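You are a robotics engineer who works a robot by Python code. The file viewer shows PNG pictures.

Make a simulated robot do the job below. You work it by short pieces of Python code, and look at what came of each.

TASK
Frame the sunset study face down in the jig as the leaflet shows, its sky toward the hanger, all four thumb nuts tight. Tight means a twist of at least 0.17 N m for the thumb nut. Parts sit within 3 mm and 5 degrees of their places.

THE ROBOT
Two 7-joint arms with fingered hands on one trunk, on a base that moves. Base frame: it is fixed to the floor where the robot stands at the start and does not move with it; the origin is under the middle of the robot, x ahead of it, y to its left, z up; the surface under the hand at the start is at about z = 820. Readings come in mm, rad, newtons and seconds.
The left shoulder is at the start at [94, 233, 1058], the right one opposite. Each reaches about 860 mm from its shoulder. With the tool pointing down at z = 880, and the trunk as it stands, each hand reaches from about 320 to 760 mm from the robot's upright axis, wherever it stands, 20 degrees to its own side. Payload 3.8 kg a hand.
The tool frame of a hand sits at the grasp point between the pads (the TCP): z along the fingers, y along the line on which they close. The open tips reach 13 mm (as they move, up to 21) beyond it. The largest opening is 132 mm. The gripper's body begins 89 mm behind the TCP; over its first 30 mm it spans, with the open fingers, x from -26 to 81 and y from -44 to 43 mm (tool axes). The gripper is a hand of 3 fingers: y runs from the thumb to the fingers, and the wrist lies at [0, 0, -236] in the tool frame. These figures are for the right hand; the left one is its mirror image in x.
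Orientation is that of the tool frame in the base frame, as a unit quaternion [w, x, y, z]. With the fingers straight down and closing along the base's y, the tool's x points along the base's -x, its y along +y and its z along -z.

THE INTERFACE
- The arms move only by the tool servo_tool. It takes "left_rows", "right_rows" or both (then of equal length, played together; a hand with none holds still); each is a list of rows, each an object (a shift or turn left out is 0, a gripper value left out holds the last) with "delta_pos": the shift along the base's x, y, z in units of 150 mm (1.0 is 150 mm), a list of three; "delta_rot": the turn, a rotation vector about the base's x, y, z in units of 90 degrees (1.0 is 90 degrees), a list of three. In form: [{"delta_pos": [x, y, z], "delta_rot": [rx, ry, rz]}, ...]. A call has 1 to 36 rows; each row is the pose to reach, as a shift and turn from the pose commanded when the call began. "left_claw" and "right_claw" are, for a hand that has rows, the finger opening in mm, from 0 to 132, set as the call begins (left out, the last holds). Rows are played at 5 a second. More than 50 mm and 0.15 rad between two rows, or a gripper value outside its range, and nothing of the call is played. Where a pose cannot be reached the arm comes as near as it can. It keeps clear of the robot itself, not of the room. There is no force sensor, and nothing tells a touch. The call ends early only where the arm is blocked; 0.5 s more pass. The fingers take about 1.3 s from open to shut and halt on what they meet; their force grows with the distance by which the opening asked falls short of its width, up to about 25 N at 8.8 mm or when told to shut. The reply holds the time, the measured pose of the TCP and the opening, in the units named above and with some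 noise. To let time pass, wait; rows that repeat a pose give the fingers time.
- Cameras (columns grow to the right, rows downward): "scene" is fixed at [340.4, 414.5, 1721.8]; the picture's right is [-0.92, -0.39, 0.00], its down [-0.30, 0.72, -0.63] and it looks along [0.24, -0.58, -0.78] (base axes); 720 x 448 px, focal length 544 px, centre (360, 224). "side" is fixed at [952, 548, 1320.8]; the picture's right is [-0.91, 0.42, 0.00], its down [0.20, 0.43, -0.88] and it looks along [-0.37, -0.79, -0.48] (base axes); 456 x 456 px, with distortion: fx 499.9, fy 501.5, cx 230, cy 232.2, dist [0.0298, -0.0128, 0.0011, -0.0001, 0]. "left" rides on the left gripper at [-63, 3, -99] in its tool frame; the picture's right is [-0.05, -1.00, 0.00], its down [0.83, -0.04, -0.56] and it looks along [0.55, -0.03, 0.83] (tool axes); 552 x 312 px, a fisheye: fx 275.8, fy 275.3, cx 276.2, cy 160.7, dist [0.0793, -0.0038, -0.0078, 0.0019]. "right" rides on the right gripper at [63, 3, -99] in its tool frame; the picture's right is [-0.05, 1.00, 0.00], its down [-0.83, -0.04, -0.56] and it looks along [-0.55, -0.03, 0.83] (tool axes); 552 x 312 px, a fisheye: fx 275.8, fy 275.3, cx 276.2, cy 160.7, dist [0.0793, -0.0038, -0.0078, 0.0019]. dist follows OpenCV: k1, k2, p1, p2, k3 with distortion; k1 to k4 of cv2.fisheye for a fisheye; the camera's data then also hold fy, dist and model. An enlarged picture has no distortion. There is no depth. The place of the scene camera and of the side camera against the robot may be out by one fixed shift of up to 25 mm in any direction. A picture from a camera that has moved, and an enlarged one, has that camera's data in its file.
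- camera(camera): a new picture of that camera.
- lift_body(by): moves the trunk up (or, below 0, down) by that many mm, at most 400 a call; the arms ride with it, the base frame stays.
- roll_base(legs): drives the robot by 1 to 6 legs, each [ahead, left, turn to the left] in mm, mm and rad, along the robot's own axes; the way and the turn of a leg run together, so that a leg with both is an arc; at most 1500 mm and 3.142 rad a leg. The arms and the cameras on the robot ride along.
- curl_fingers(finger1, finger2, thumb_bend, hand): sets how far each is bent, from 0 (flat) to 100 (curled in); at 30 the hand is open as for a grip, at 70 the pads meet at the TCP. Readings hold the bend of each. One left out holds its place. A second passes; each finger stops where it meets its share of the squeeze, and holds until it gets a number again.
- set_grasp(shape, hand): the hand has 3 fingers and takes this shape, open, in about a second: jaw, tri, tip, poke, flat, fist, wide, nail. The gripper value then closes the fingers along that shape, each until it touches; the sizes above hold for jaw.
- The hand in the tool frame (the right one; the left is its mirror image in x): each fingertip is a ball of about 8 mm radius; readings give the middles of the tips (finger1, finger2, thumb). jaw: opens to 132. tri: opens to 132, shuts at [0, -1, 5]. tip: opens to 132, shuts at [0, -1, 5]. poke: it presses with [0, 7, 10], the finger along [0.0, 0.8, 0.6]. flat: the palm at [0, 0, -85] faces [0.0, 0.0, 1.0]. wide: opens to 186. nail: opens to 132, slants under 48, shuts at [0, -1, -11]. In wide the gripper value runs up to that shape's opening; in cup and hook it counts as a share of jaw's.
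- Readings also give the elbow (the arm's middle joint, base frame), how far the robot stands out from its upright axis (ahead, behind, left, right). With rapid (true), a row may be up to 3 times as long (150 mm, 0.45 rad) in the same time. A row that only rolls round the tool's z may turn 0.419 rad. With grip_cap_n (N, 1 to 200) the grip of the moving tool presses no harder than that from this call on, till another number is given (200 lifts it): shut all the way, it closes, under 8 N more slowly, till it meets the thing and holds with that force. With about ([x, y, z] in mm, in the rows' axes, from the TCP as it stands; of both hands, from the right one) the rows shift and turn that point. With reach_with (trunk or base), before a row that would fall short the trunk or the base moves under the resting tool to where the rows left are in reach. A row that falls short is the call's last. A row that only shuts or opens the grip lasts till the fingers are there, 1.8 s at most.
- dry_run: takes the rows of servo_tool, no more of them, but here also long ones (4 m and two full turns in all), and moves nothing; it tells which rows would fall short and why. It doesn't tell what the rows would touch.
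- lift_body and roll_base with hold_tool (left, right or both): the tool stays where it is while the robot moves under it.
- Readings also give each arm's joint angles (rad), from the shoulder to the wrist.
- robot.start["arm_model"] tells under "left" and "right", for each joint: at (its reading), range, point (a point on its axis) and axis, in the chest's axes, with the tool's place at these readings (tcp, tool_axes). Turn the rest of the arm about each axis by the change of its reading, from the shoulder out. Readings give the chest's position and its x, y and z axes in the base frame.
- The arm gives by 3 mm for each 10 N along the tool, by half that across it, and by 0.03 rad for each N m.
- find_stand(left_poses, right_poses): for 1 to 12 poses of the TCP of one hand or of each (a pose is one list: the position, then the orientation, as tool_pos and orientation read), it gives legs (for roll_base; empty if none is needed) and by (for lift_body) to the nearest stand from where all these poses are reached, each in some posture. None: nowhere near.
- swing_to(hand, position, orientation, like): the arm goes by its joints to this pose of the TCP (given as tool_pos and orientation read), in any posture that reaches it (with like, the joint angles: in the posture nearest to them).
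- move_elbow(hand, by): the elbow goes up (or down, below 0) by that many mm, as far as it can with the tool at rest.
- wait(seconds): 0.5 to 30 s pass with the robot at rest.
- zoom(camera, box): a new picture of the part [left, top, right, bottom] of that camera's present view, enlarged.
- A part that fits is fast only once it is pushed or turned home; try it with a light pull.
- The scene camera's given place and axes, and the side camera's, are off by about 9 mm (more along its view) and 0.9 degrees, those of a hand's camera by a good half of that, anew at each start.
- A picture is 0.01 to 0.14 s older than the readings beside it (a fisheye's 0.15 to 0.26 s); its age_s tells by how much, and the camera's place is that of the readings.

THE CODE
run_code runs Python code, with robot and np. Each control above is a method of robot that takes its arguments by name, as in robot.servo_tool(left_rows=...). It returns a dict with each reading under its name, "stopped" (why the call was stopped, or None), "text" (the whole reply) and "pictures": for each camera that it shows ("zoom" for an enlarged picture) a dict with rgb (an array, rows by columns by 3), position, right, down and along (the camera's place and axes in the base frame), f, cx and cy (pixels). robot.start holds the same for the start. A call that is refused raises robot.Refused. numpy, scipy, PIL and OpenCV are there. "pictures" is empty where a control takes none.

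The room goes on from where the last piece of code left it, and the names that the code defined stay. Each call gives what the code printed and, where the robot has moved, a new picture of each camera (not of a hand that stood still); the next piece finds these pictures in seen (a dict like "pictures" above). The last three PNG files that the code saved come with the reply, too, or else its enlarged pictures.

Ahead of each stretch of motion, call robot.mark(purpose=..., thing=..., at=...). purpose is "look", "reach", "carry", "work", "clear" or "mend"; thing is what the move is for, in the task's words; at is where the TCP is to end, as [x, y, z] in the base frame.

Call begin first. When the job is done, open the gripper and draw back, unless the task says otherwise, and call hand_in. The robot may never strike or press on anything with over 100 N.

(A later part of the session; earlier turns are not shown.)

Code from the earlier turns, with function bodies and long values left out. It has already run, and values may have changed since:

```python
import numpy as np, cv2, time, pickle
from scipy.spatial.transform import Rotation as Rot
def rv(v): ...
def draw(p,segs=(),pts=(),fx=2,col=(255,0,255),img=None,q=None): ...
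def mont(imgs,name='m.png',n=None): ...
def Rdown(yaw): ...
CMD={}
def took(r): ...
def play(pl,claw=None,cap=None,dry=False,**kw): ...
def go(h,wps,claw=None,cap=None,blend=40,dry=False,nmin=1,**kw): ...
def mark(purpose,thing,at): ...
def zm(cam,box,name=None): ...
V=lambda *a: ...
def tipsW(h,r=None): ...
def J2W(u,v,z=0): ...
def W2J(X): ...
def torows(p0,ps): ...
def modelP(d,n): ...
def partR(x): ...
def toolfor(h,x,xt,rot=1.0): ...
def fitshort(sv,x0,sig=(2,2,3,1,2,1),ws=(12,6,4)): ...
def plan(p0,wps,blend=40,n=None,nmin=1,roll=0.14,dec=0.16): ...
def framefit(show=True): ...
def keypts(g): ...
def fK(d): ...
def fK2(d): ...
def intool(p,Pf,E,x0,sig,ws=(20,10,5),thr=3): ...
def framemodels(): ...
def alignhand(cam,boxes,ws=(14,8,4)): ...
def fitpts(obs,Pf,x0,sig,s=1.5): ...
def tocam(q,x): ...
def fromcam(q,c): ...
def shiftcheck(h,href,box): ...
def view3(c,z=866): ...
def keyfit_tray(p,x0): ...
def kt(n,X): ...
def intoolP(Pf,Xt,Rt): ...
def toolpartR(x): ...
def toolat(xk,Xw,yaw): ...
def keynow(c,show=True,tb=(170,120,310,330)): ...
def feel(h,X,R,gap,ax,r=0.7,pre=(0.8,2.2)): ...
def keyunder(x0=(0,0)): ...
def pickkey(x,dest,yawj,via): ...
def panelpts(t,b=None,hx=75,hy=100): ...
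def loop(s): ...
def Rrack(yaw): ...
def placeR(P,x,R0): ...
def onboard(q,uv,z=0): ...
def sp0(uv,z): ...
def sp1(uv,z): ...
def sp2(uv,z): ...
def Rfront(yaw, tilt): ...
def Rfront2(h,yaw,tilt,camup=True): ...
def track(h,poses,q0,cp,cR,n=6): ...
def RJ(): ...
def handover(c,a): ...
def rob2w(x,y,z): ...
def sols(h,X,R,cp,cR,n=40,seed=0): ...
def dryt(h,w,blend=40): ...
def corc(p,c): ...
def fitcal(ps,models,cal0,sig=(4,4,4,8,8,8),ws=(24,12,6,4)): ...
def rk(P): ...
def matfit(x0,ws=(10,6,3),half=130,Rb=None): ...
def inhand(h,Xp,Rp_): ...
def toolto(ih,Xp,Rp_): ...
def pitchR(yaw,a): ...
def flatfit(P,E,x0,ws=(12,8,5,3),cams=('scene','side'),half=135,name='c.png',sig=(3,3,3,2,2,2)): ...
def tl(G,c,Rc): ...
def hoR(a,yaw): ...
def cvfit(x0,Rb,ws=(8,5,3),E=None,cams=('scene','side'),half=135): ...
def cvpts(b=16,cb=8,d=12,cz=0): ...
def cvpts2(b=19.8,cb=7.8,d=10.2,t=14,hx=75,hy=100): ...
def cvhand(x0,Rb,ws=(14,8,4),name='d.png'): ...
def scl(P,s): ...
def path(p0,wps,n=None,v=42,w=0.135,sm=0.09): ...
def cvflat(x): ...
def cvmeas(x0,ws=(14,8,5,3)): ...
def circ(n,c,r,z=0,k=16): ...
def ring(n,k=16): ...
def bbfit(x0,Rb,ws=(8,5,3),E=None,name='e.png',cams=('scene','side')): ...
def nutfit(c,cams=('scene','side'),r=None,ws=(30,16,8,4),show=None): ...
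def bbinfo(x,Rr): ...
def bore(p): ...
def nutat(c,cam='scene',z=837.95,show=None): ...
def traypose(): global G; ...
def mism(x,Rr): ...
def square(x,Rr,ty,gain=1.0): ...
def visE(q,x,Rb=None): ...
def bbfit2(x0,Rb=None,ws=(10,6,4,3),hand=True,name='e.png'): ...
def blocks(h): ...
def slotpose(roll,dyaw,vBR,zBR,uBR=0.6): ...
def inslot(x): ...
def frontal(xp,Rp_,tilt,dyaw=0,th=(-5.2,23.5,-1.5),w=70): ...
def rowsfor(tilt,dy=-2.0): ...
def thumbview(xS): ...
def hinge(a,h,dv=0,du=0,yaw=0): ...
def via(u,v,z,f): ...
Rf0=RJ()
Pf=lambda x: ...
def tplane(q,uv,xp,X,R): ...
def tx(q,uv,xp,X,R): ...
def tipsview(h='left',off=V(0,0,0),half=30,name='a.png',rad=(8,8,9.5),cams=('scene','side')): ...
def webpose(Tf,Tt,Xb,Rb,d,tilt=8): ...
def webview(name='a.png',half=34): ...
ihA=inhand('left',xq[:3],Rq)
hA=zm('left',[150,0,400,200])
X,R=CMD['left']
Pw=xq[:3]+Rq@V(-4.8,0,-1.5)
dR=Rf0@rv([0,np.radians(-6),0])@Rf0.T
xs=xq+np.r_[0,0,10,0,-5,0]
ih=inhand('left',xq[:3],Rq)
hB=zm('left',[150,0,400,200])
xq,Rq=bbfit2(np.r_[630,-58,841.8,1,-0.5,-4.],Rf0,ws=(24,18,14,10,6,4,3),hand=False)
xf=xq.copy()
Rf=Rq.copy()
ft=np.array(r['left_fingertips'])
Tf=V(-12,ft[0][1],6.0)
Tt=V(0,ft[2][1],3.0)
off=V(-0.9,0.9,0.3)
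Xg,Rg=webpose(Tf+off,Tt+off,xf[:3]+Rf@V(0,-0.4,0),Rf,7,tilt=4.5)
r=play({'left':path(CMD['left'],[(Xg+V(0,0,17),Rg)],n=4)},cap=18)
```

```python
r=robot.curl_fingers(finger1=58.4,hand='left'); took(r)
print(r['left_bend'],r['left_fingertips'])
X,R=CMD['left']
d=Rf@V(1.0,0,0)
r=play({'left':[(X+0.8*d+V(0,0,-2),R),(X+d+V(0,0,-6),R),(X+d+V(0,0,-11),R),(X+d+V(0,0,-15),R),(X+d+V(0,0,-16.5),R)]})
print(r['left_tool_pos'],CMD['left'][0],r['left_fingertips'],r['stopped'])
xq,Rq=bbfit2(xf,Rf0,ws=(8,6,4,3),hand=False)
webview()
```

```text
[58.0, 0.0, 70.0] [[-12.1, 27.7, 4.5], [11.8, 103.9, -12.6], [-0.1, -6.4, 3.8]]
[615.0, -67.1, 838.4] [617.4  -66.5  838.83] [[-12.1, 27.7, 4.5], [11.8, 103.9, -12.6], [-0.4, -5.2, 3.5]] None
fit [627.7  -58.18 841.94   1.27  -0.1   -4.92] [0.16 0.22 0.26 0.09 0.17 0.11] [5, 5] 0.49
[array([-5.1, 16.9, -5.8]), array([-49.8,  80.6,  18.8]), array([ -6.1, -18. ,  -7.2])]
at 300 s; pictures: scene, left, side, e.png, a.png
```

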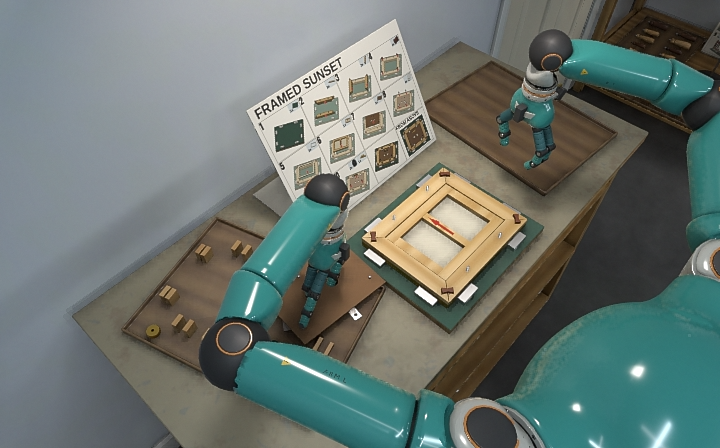

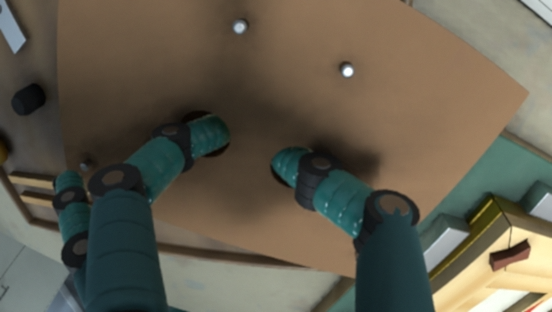

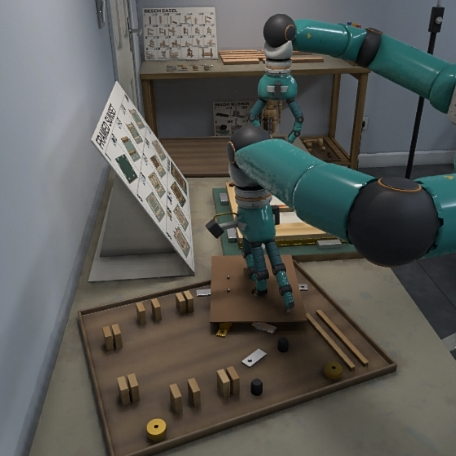

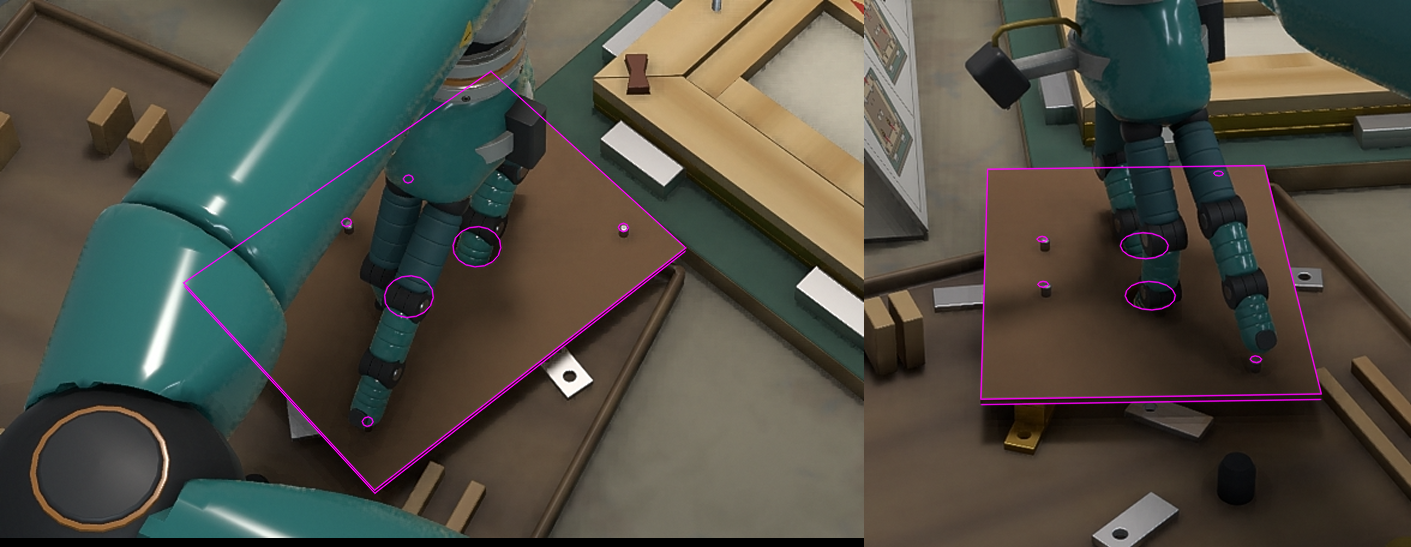

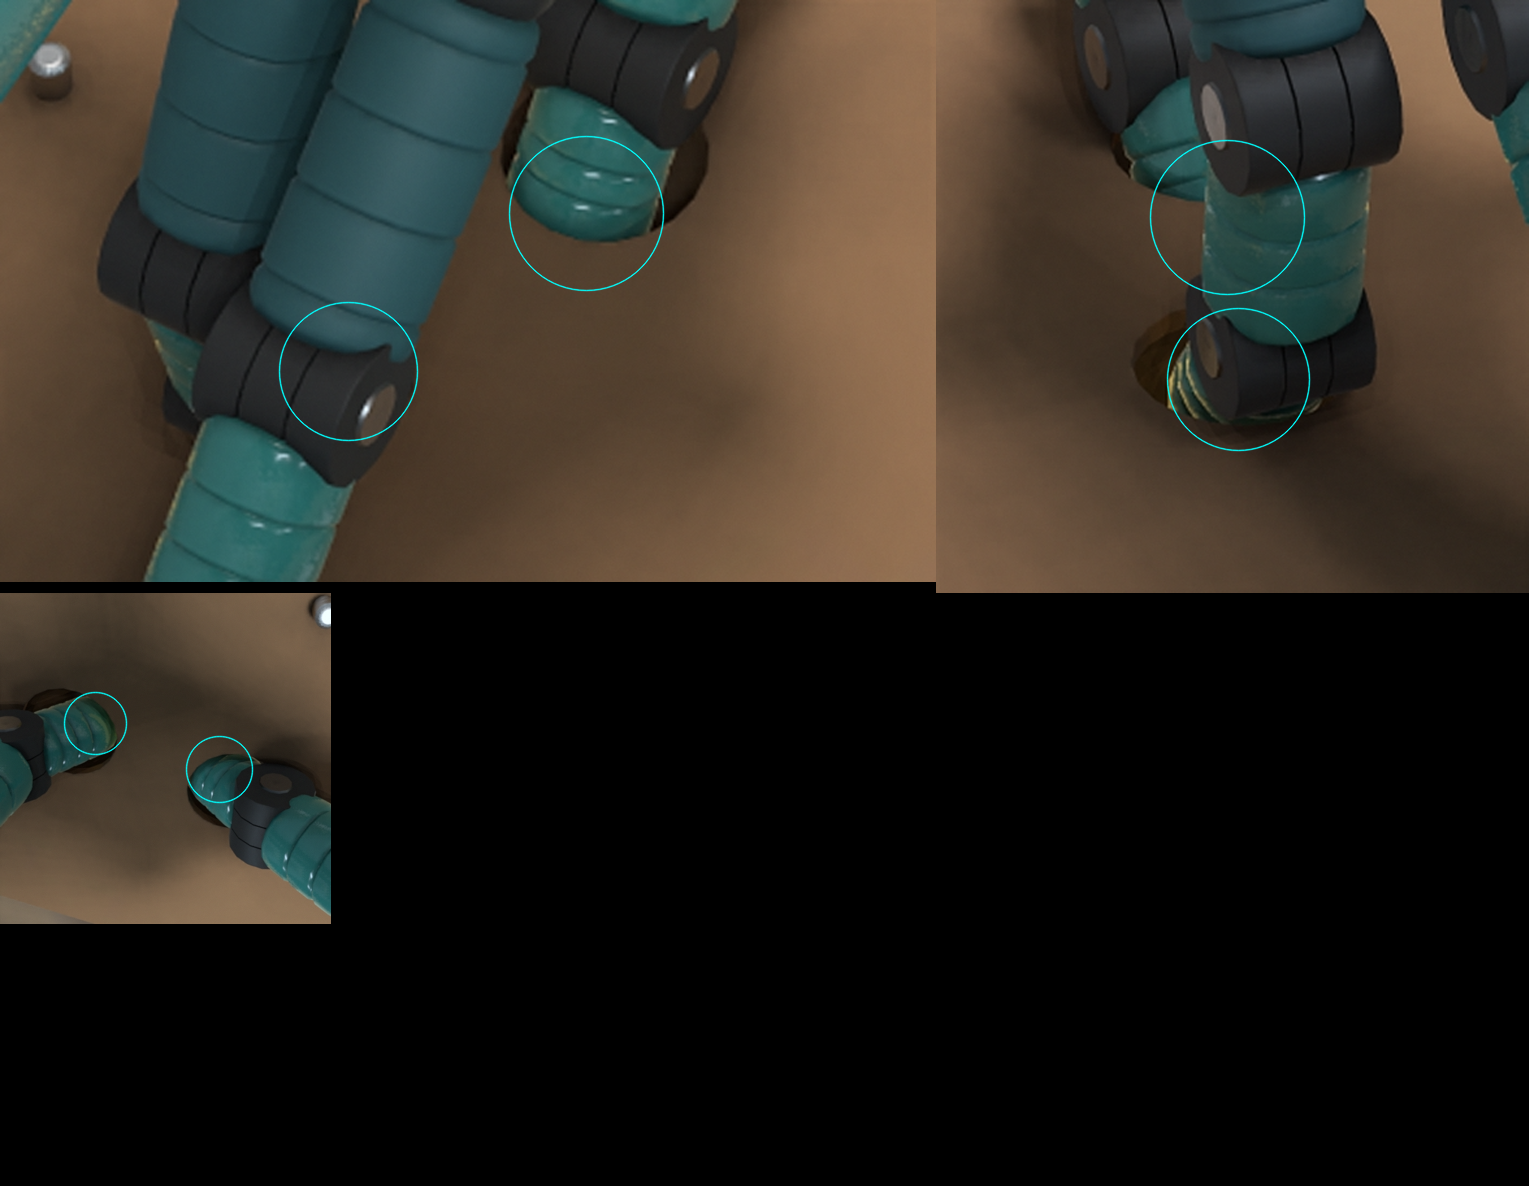

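```python
r=robot.curl_fingers(finger1=69,thumb_bend=78,hand='left'); took(r)
print(r['left_bend'],r['left_fingertips'],r['left_tool_pos'])
r=robot.wait(seconds=0.6); took(r)
print(r['left_bend'],r['left_fingertips'],r['left_tool_pos'])
xq,Rq=bbfit2(xq+np.r_[0,0,3,0,0,0],Rf0,ws=(24,18,14,10,6,4,3),hand=False)
webview()
```

```text
[60.0, 0.0, 77.0] [[-12.3, 22.7, 7.8], [12.1, 103.3, -12.7], [-0.5, 2.5, -1.6]] [616.2, -66.2, 840.8]
[60.0, 0.0, 77.0] [[-12.3, 22.7, 7.8], [12.3, 104.6, -13.6], [-0.5, 2.5, -1.6]] [616.2, -66.2, 840.7]
fit [629.53 -52.8  848.51   5.57  -2.76  -7.8 ] [0.16 0.21 0.25 0.09 0.16 0.1 ] [5, 5] 0.37
[array([ -3.4,   6.7, -14.3]), array([-52.8,  75. ,  11.6]), array([ -6.2, -16.2,  -4.1])]
at 302 s; pictures: scene, left, side, e.png, a.png
```

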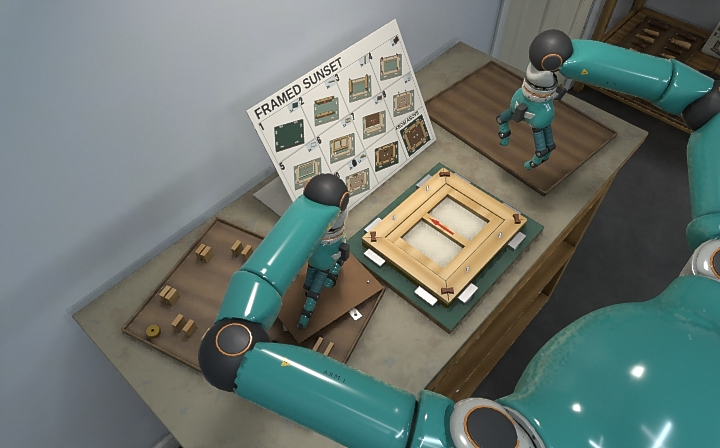

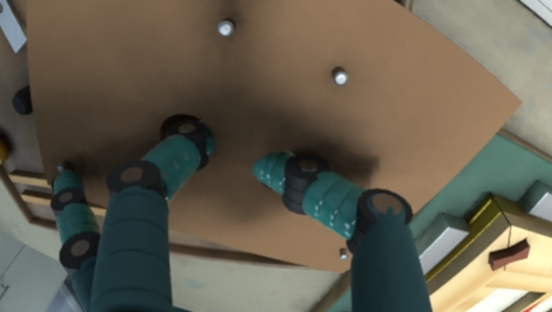

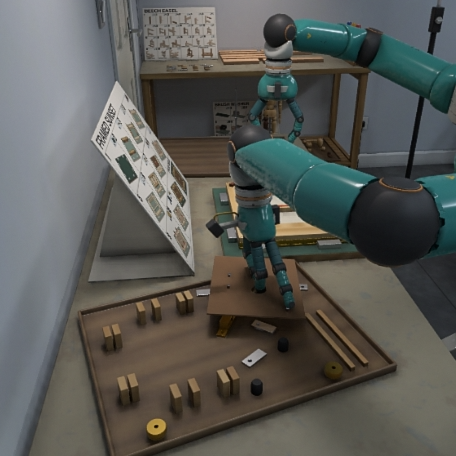

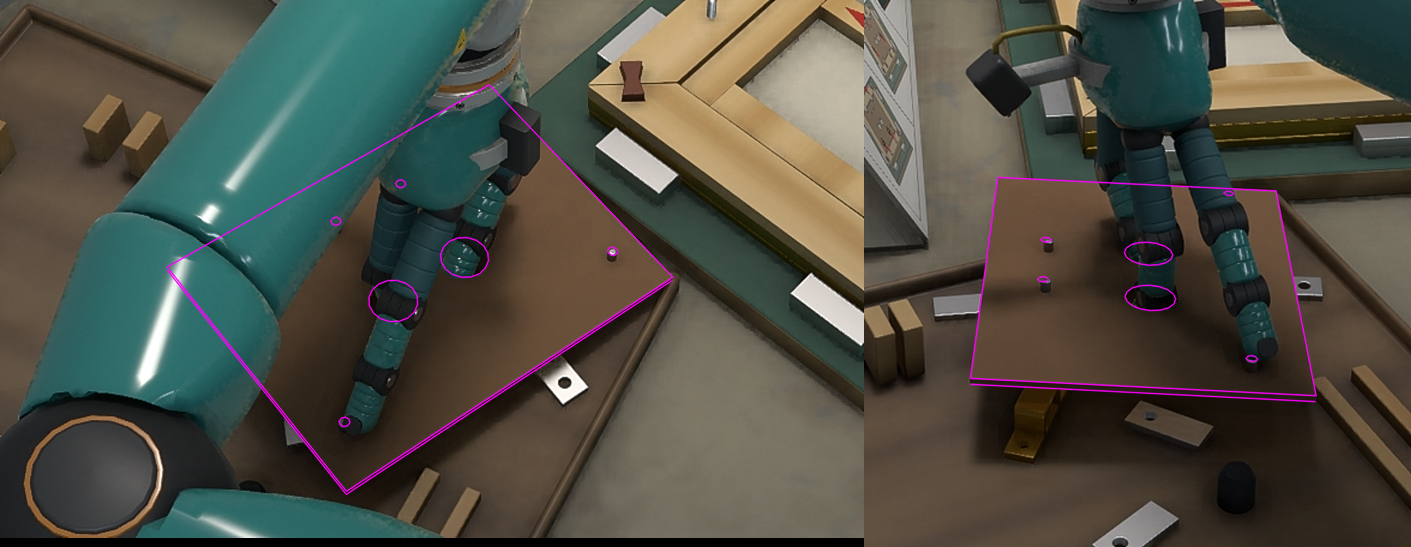

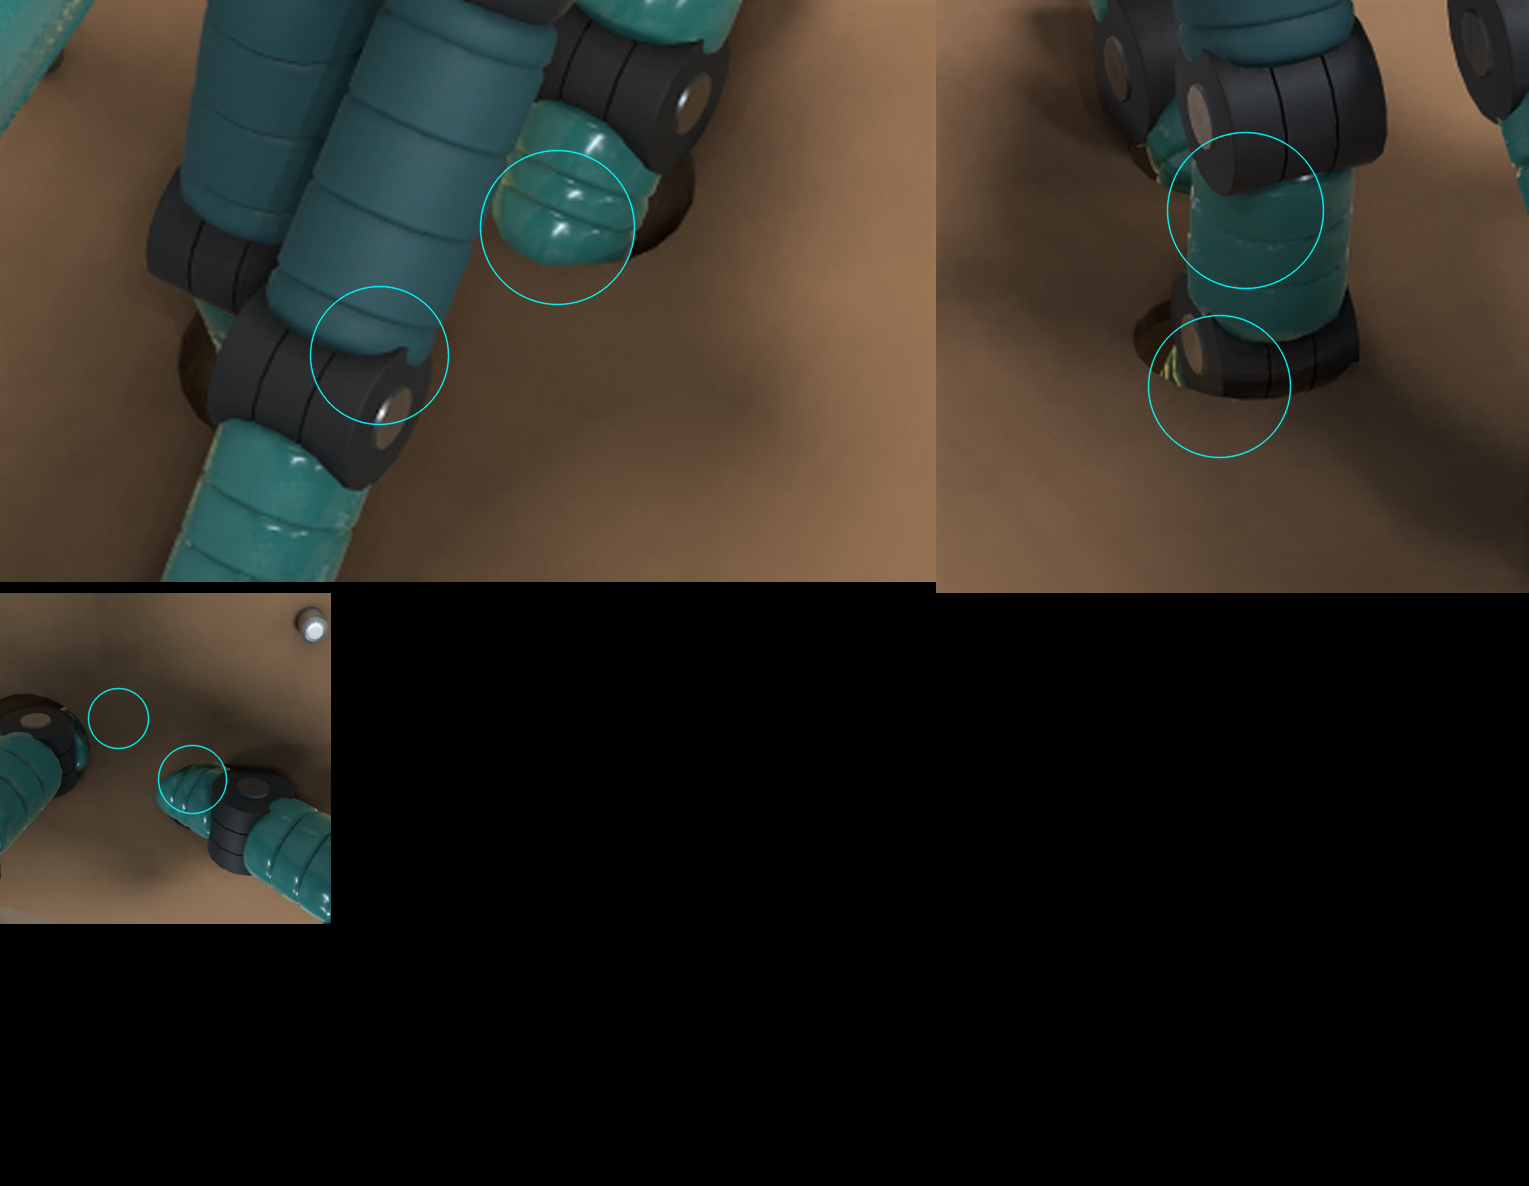

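```python
ihA=inhand('left',xq[:3],Rq); hA=zm('left',[150,0,400,200])
X,R=CMD['left']
mark('carry','backboard',J2W(0,0,875))
r=go('left',[(X+V(0,0,20),R,35)])
print(r['left_bend'],r['left_fingertips'],r['left_tool_pos'])
xq,Rq=bbfit2(xq+np.r_[0,0,16,0,0,0],Rf0,ws=(30,24,18,14,10,6,4,3),hand=False)
ih=inhand('left',xq[:3],Rq); print(ihA[0],ih[0],np.degrees(Rot.from_matrix(ihA[1].T@ih[1]).as_rotvec()))
hB=zm('left',[150,0,400,200]); mont([draw(hA,[],fx=1.4),draw(hB,[],fx=1.4)],'b.png',n=2)
```

```text
[62.0, 2.0, 76.0] [[-11.9, 20.9, 8.6], [12.4, 102.5, -12.0], [0.1, 2.1, -2.1]] [617.2, -66.3, 858.5]
fit [629.71 -53.65 867.64  10.7  -10.37 -10.15] [0.15 0.19 0.24 0.09 0.17 0.1 ] [5, 5] 0.34
[array([ -5. ,   4.1, -16.3]), array([-53.1,  72.9,   8.8]), array([ -6.1, -16.5,  -2.6])]
[-11.5   15.55  -6.65] [-10.69  14.95  -7.89] [ 5.16 -7.41 -1.84]
at 303 s; pictures: scene, left, side, e.png, b.png
```

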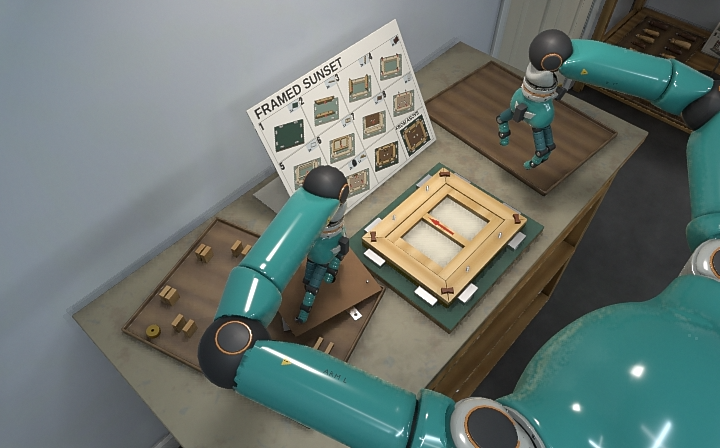

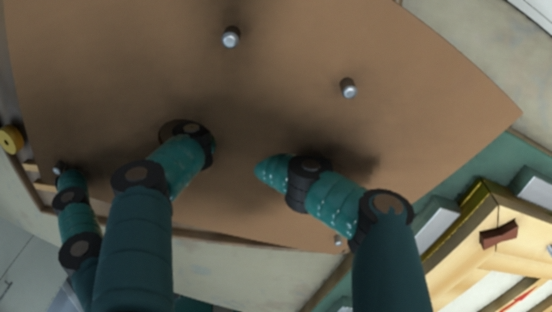

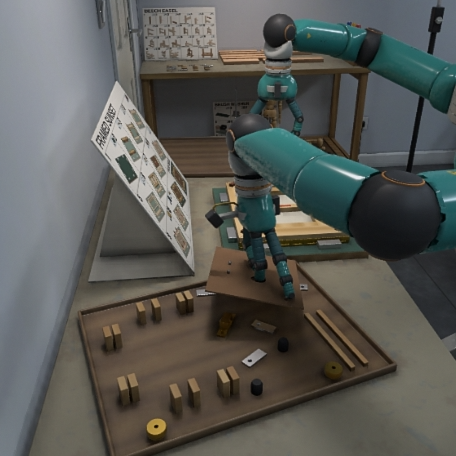

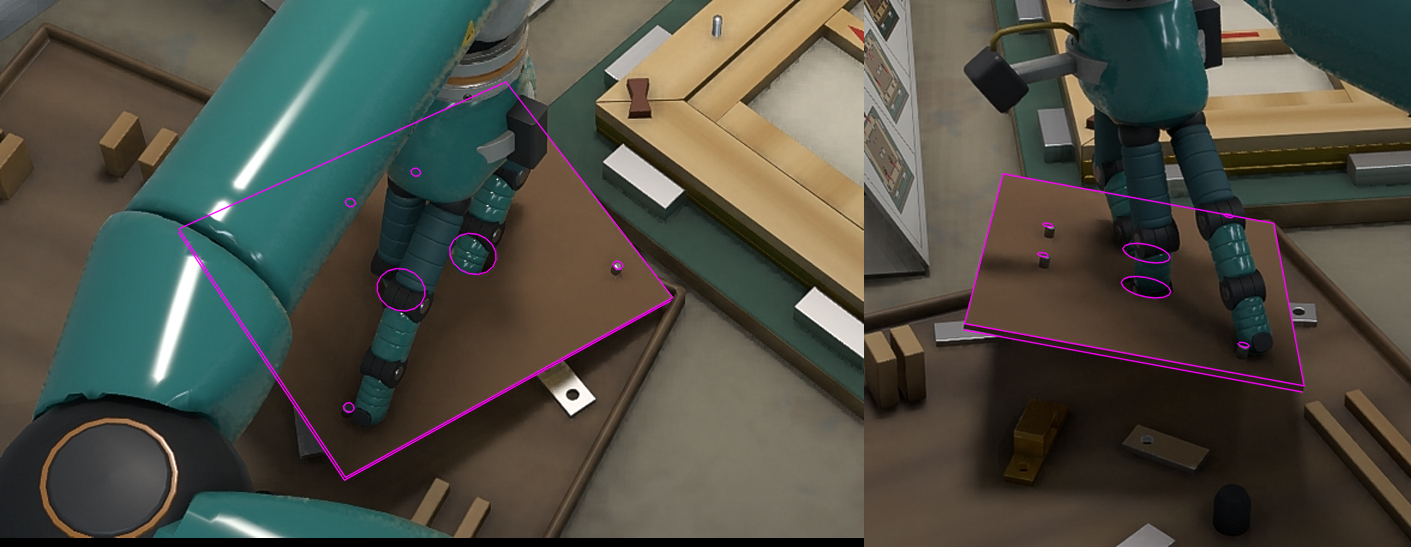

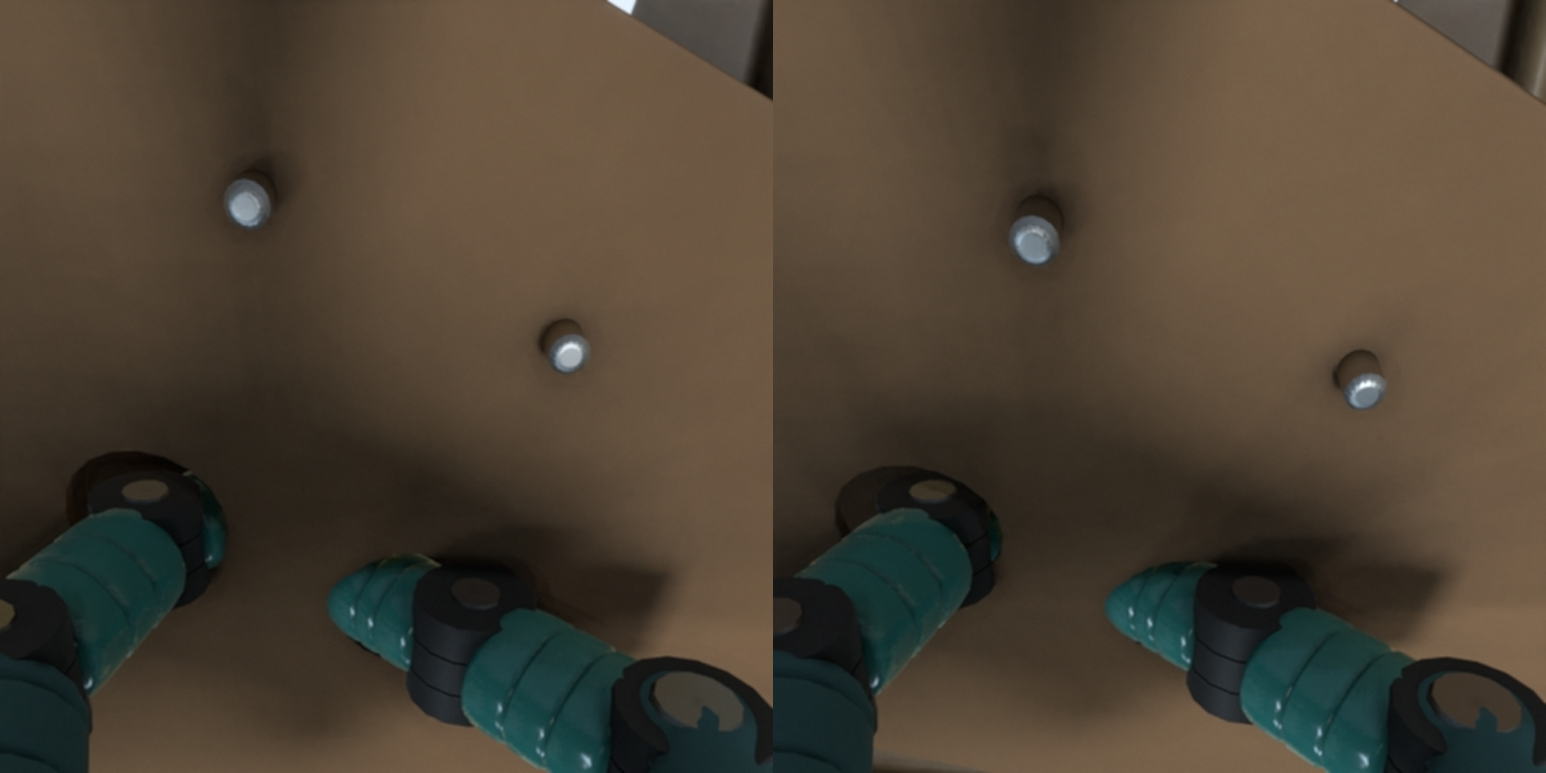

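```python
X,R=CMD['left']
mark('mend','backboard',X)
r=go('left',[(X+V(0,0,-18.5),R,35)])
r=robot.curl_fingers(finger1=57,thumb_bend=71.3,hand='left'); took(r)
print(r['left_bend'],r['left_fingertips'],r['left_tool_pos'])
xq,Rq=bbfit2(np.r_[628.5,-55,843,2,-1,-7.],Rf0,ws=(30,24,18,14,10,6,4,3),hand=False)
webview()
```

```text
[55.0, 0.0, 72.0] [[-11.5, 31.2, 10.1], [12.0, 103.7, -12.5], [0.0, -8.1, 2.0]] [615.9, -68.6, 840.6]
fit [628.52 -59.37 841.54   0.04  -2.07  -8.55] [0.15 0.21 0.26 0.11 0.19 0.1 ] [5, 5] 0.55
[array([-8.5, 19.9, -7.6]), array([-54. ,  76.2,  25.2]), array([ -4.1, -21.4,  -3.6])]
at 306 s; pictures: scene, left, side, e.png, a.png
```

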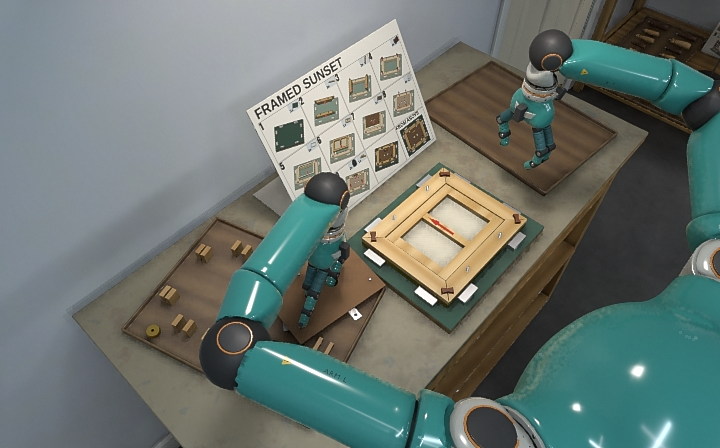

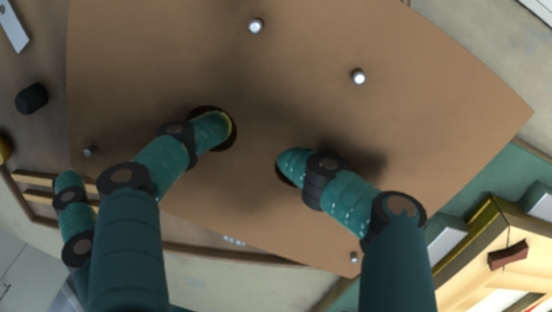

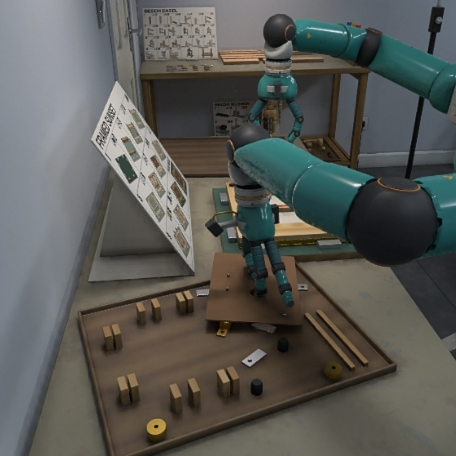

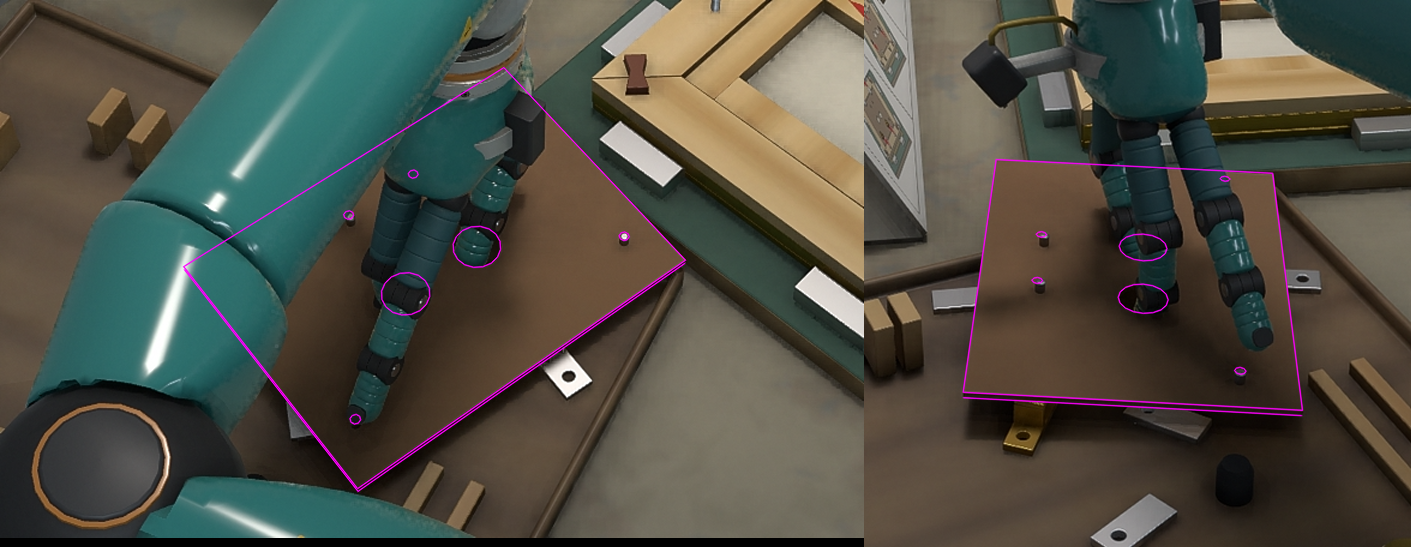

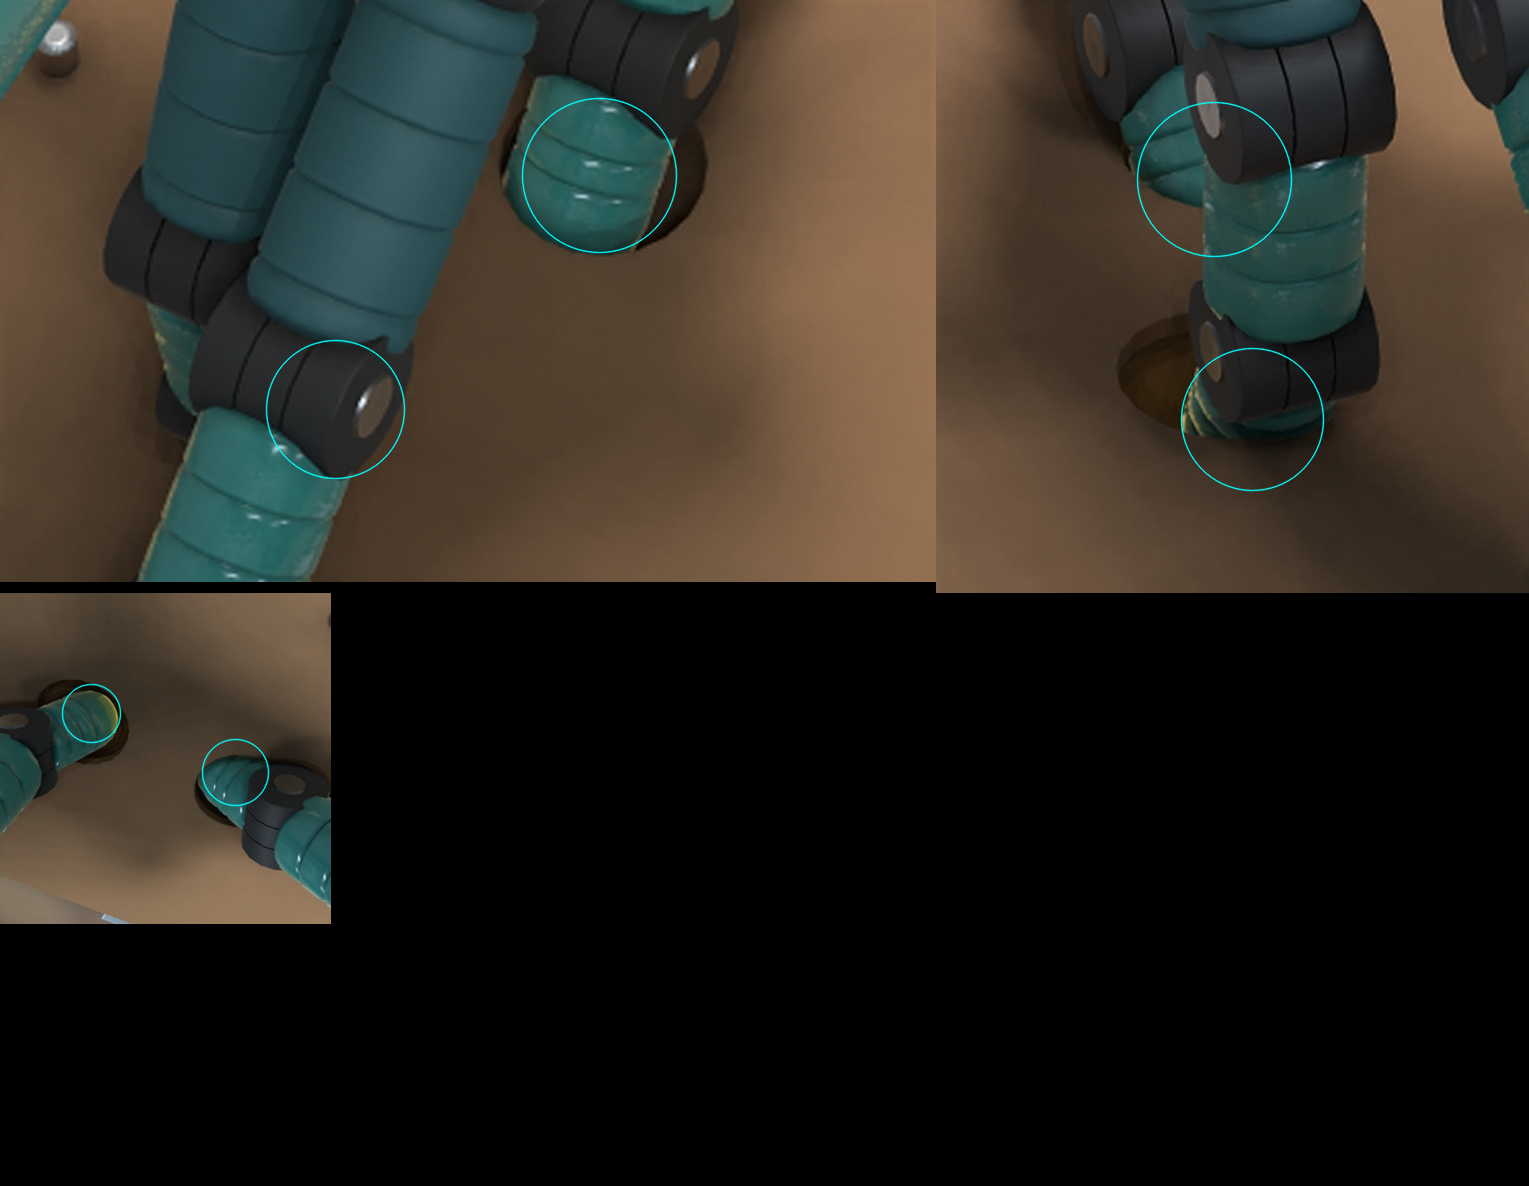

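```python
X,R=CMD['left']
r=go('left',[(X+V(0,0,30),R,50)])
print(r['left_bend'],r['left_fingertips'],r['left_tool_pos'])
xq,Rq=bbfit2(xq+np.r_[0,0,0,0.8,1.2,0],Rf0,ws=(14,10,6,4,3),hand=False)
xf=xq.copy(); Rf=Rq.copy(); ty=traypose()
```

```text
[56.0, 0.0, 71.0] [[-12.0, 31.2, 5.8], [12.0, 103.7, -12.5], [-0.1, -7.5, 3.5]] [617.0, -67.3, 870.5]
fit [628.88 -58.95 841.74   1.02  -0.5   -8.51] [0.15 0.21 0.25 0.09 0.17 0.11] [5, 5] 0.44
[array([-7. , 21.3, 25.7]), array([-54.1,  78.3,  52.2]), array([ -3.8, -19.1,  24.8])]
Traceback (most recent call last):
  File "code174", line 20, in traypose
    o={k:nutat(G[k]) for k in ('n4','n1')}; G.update(o); d=o['n4']-o['n1']; ty=np.degrees(np.arctan2(d[1],d[0]))+16.23
         ~~~~~^^^^^^
  File "code174", line 17, in nutat
    return onz(cq(p),uv,z) if z else (cq(p),uv)
           ~~~^^^^^^^^^^^^
  File "code7", line 30, in onz
    o,v=ray(p,uv); return o+v*(z-o[2])/v[2]
        ~~~^^^^^^
  File "code7", line 20, in ray
    x=(uv[0]-p['cx'])/fx; y=(uv[1]-p['cy'])/fy
       ~~^^^
TypeError: 'NoneType' object is not subscriptable
at 307 s; pictures: scene, left, side, e.png
```

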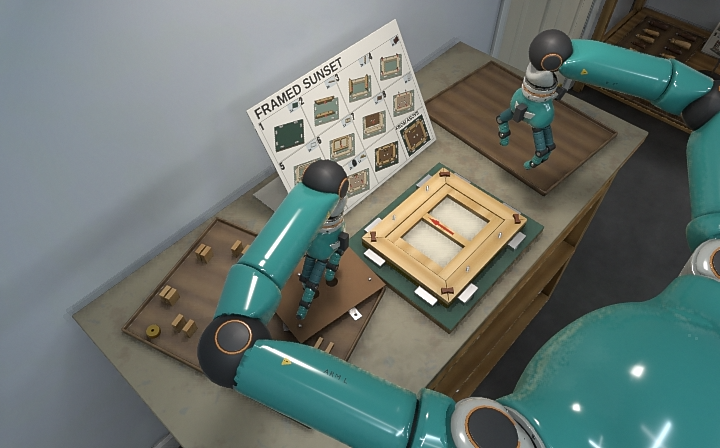

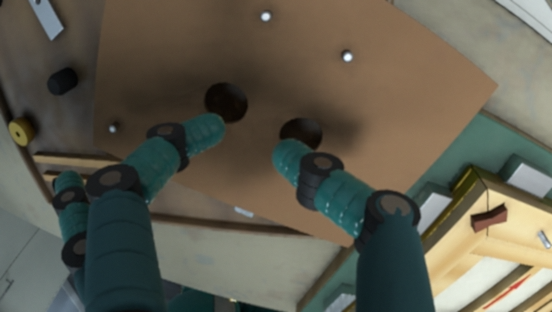

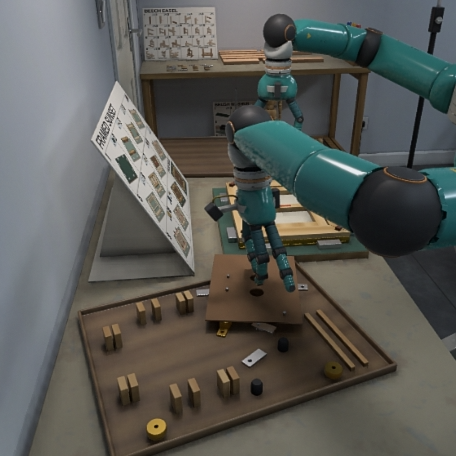

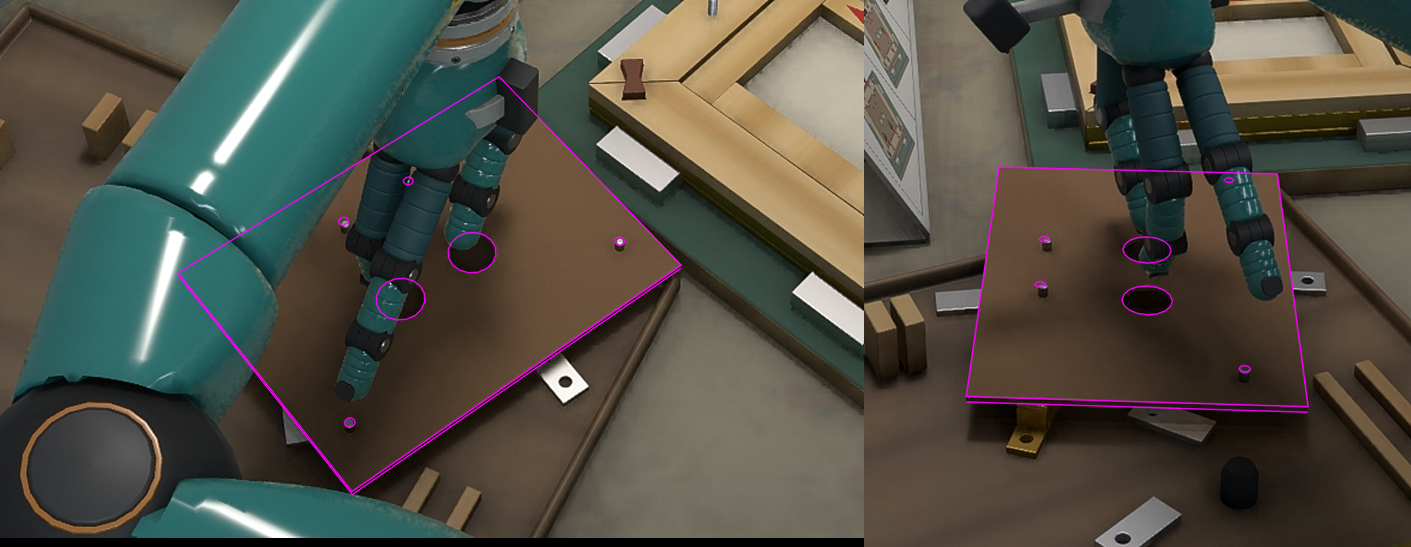

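```python
Rg=Rf@rv([np.radians(0.8),0,0])@Rdown(0)
Xg=xf[:3]+Rf@V(-4.8,-21.3,-6.8)-Rg@(V(0,-56.5,4.0)+V(-0.8,1.0,0.3))
print(Xg,Rf.T@(Xg+Rg@V(0,75+1.3,5)-xf[:3]))
mark('mend','backboard',Xg)
rows=path(CMD['left'],[(Xg+V(0,0,27),Rg)],n=6)
r=play({'left':rows},{'left':132},cap=20)
print(r['left_bend'],r['left_fingertips'],r['left_tool_pos'])
r=robot.curl_fingers(thumb_bend=41.5,hand='left'); took(r)
print(r['left_bend'],r['left_fingertips'],r['left_tool_pos']); print([np.round(Rf.T@(t-xf[:3]),1) for t in tipsW('left')])
hl=zm('left',[40,60,480,312]); mont([draw(hl,[],fx=2.2)],'b.png',n=1)
tipsview(half=34,rad=(8,8,9))
```

```text
[640.08 -26.2  840.6 ] [ -5.6  110.5   -5.66]
[30.0, 30.0, 30.0] [[-11.5, 74.6, 6.4], [12.1, 74.9, 4.7], [-0.1, -75.0, 4.6]] [638.7, -26.2, 868.2]
[30.0, 30.0, 32.0] [[-11.5, 74.6, 6.4], [12.1, 74.9, 4.7], [0.3, -72.4, 2.7]] [638.8, -26.1, 868.2]
[array([  4.7, 108.9,  20.9]), array([-18.9, 109.1,  22.6]), array([ -6.7, -38.2,  21.8])]
at 310 s; pictures: scene, left, side, b.png, a.png
```

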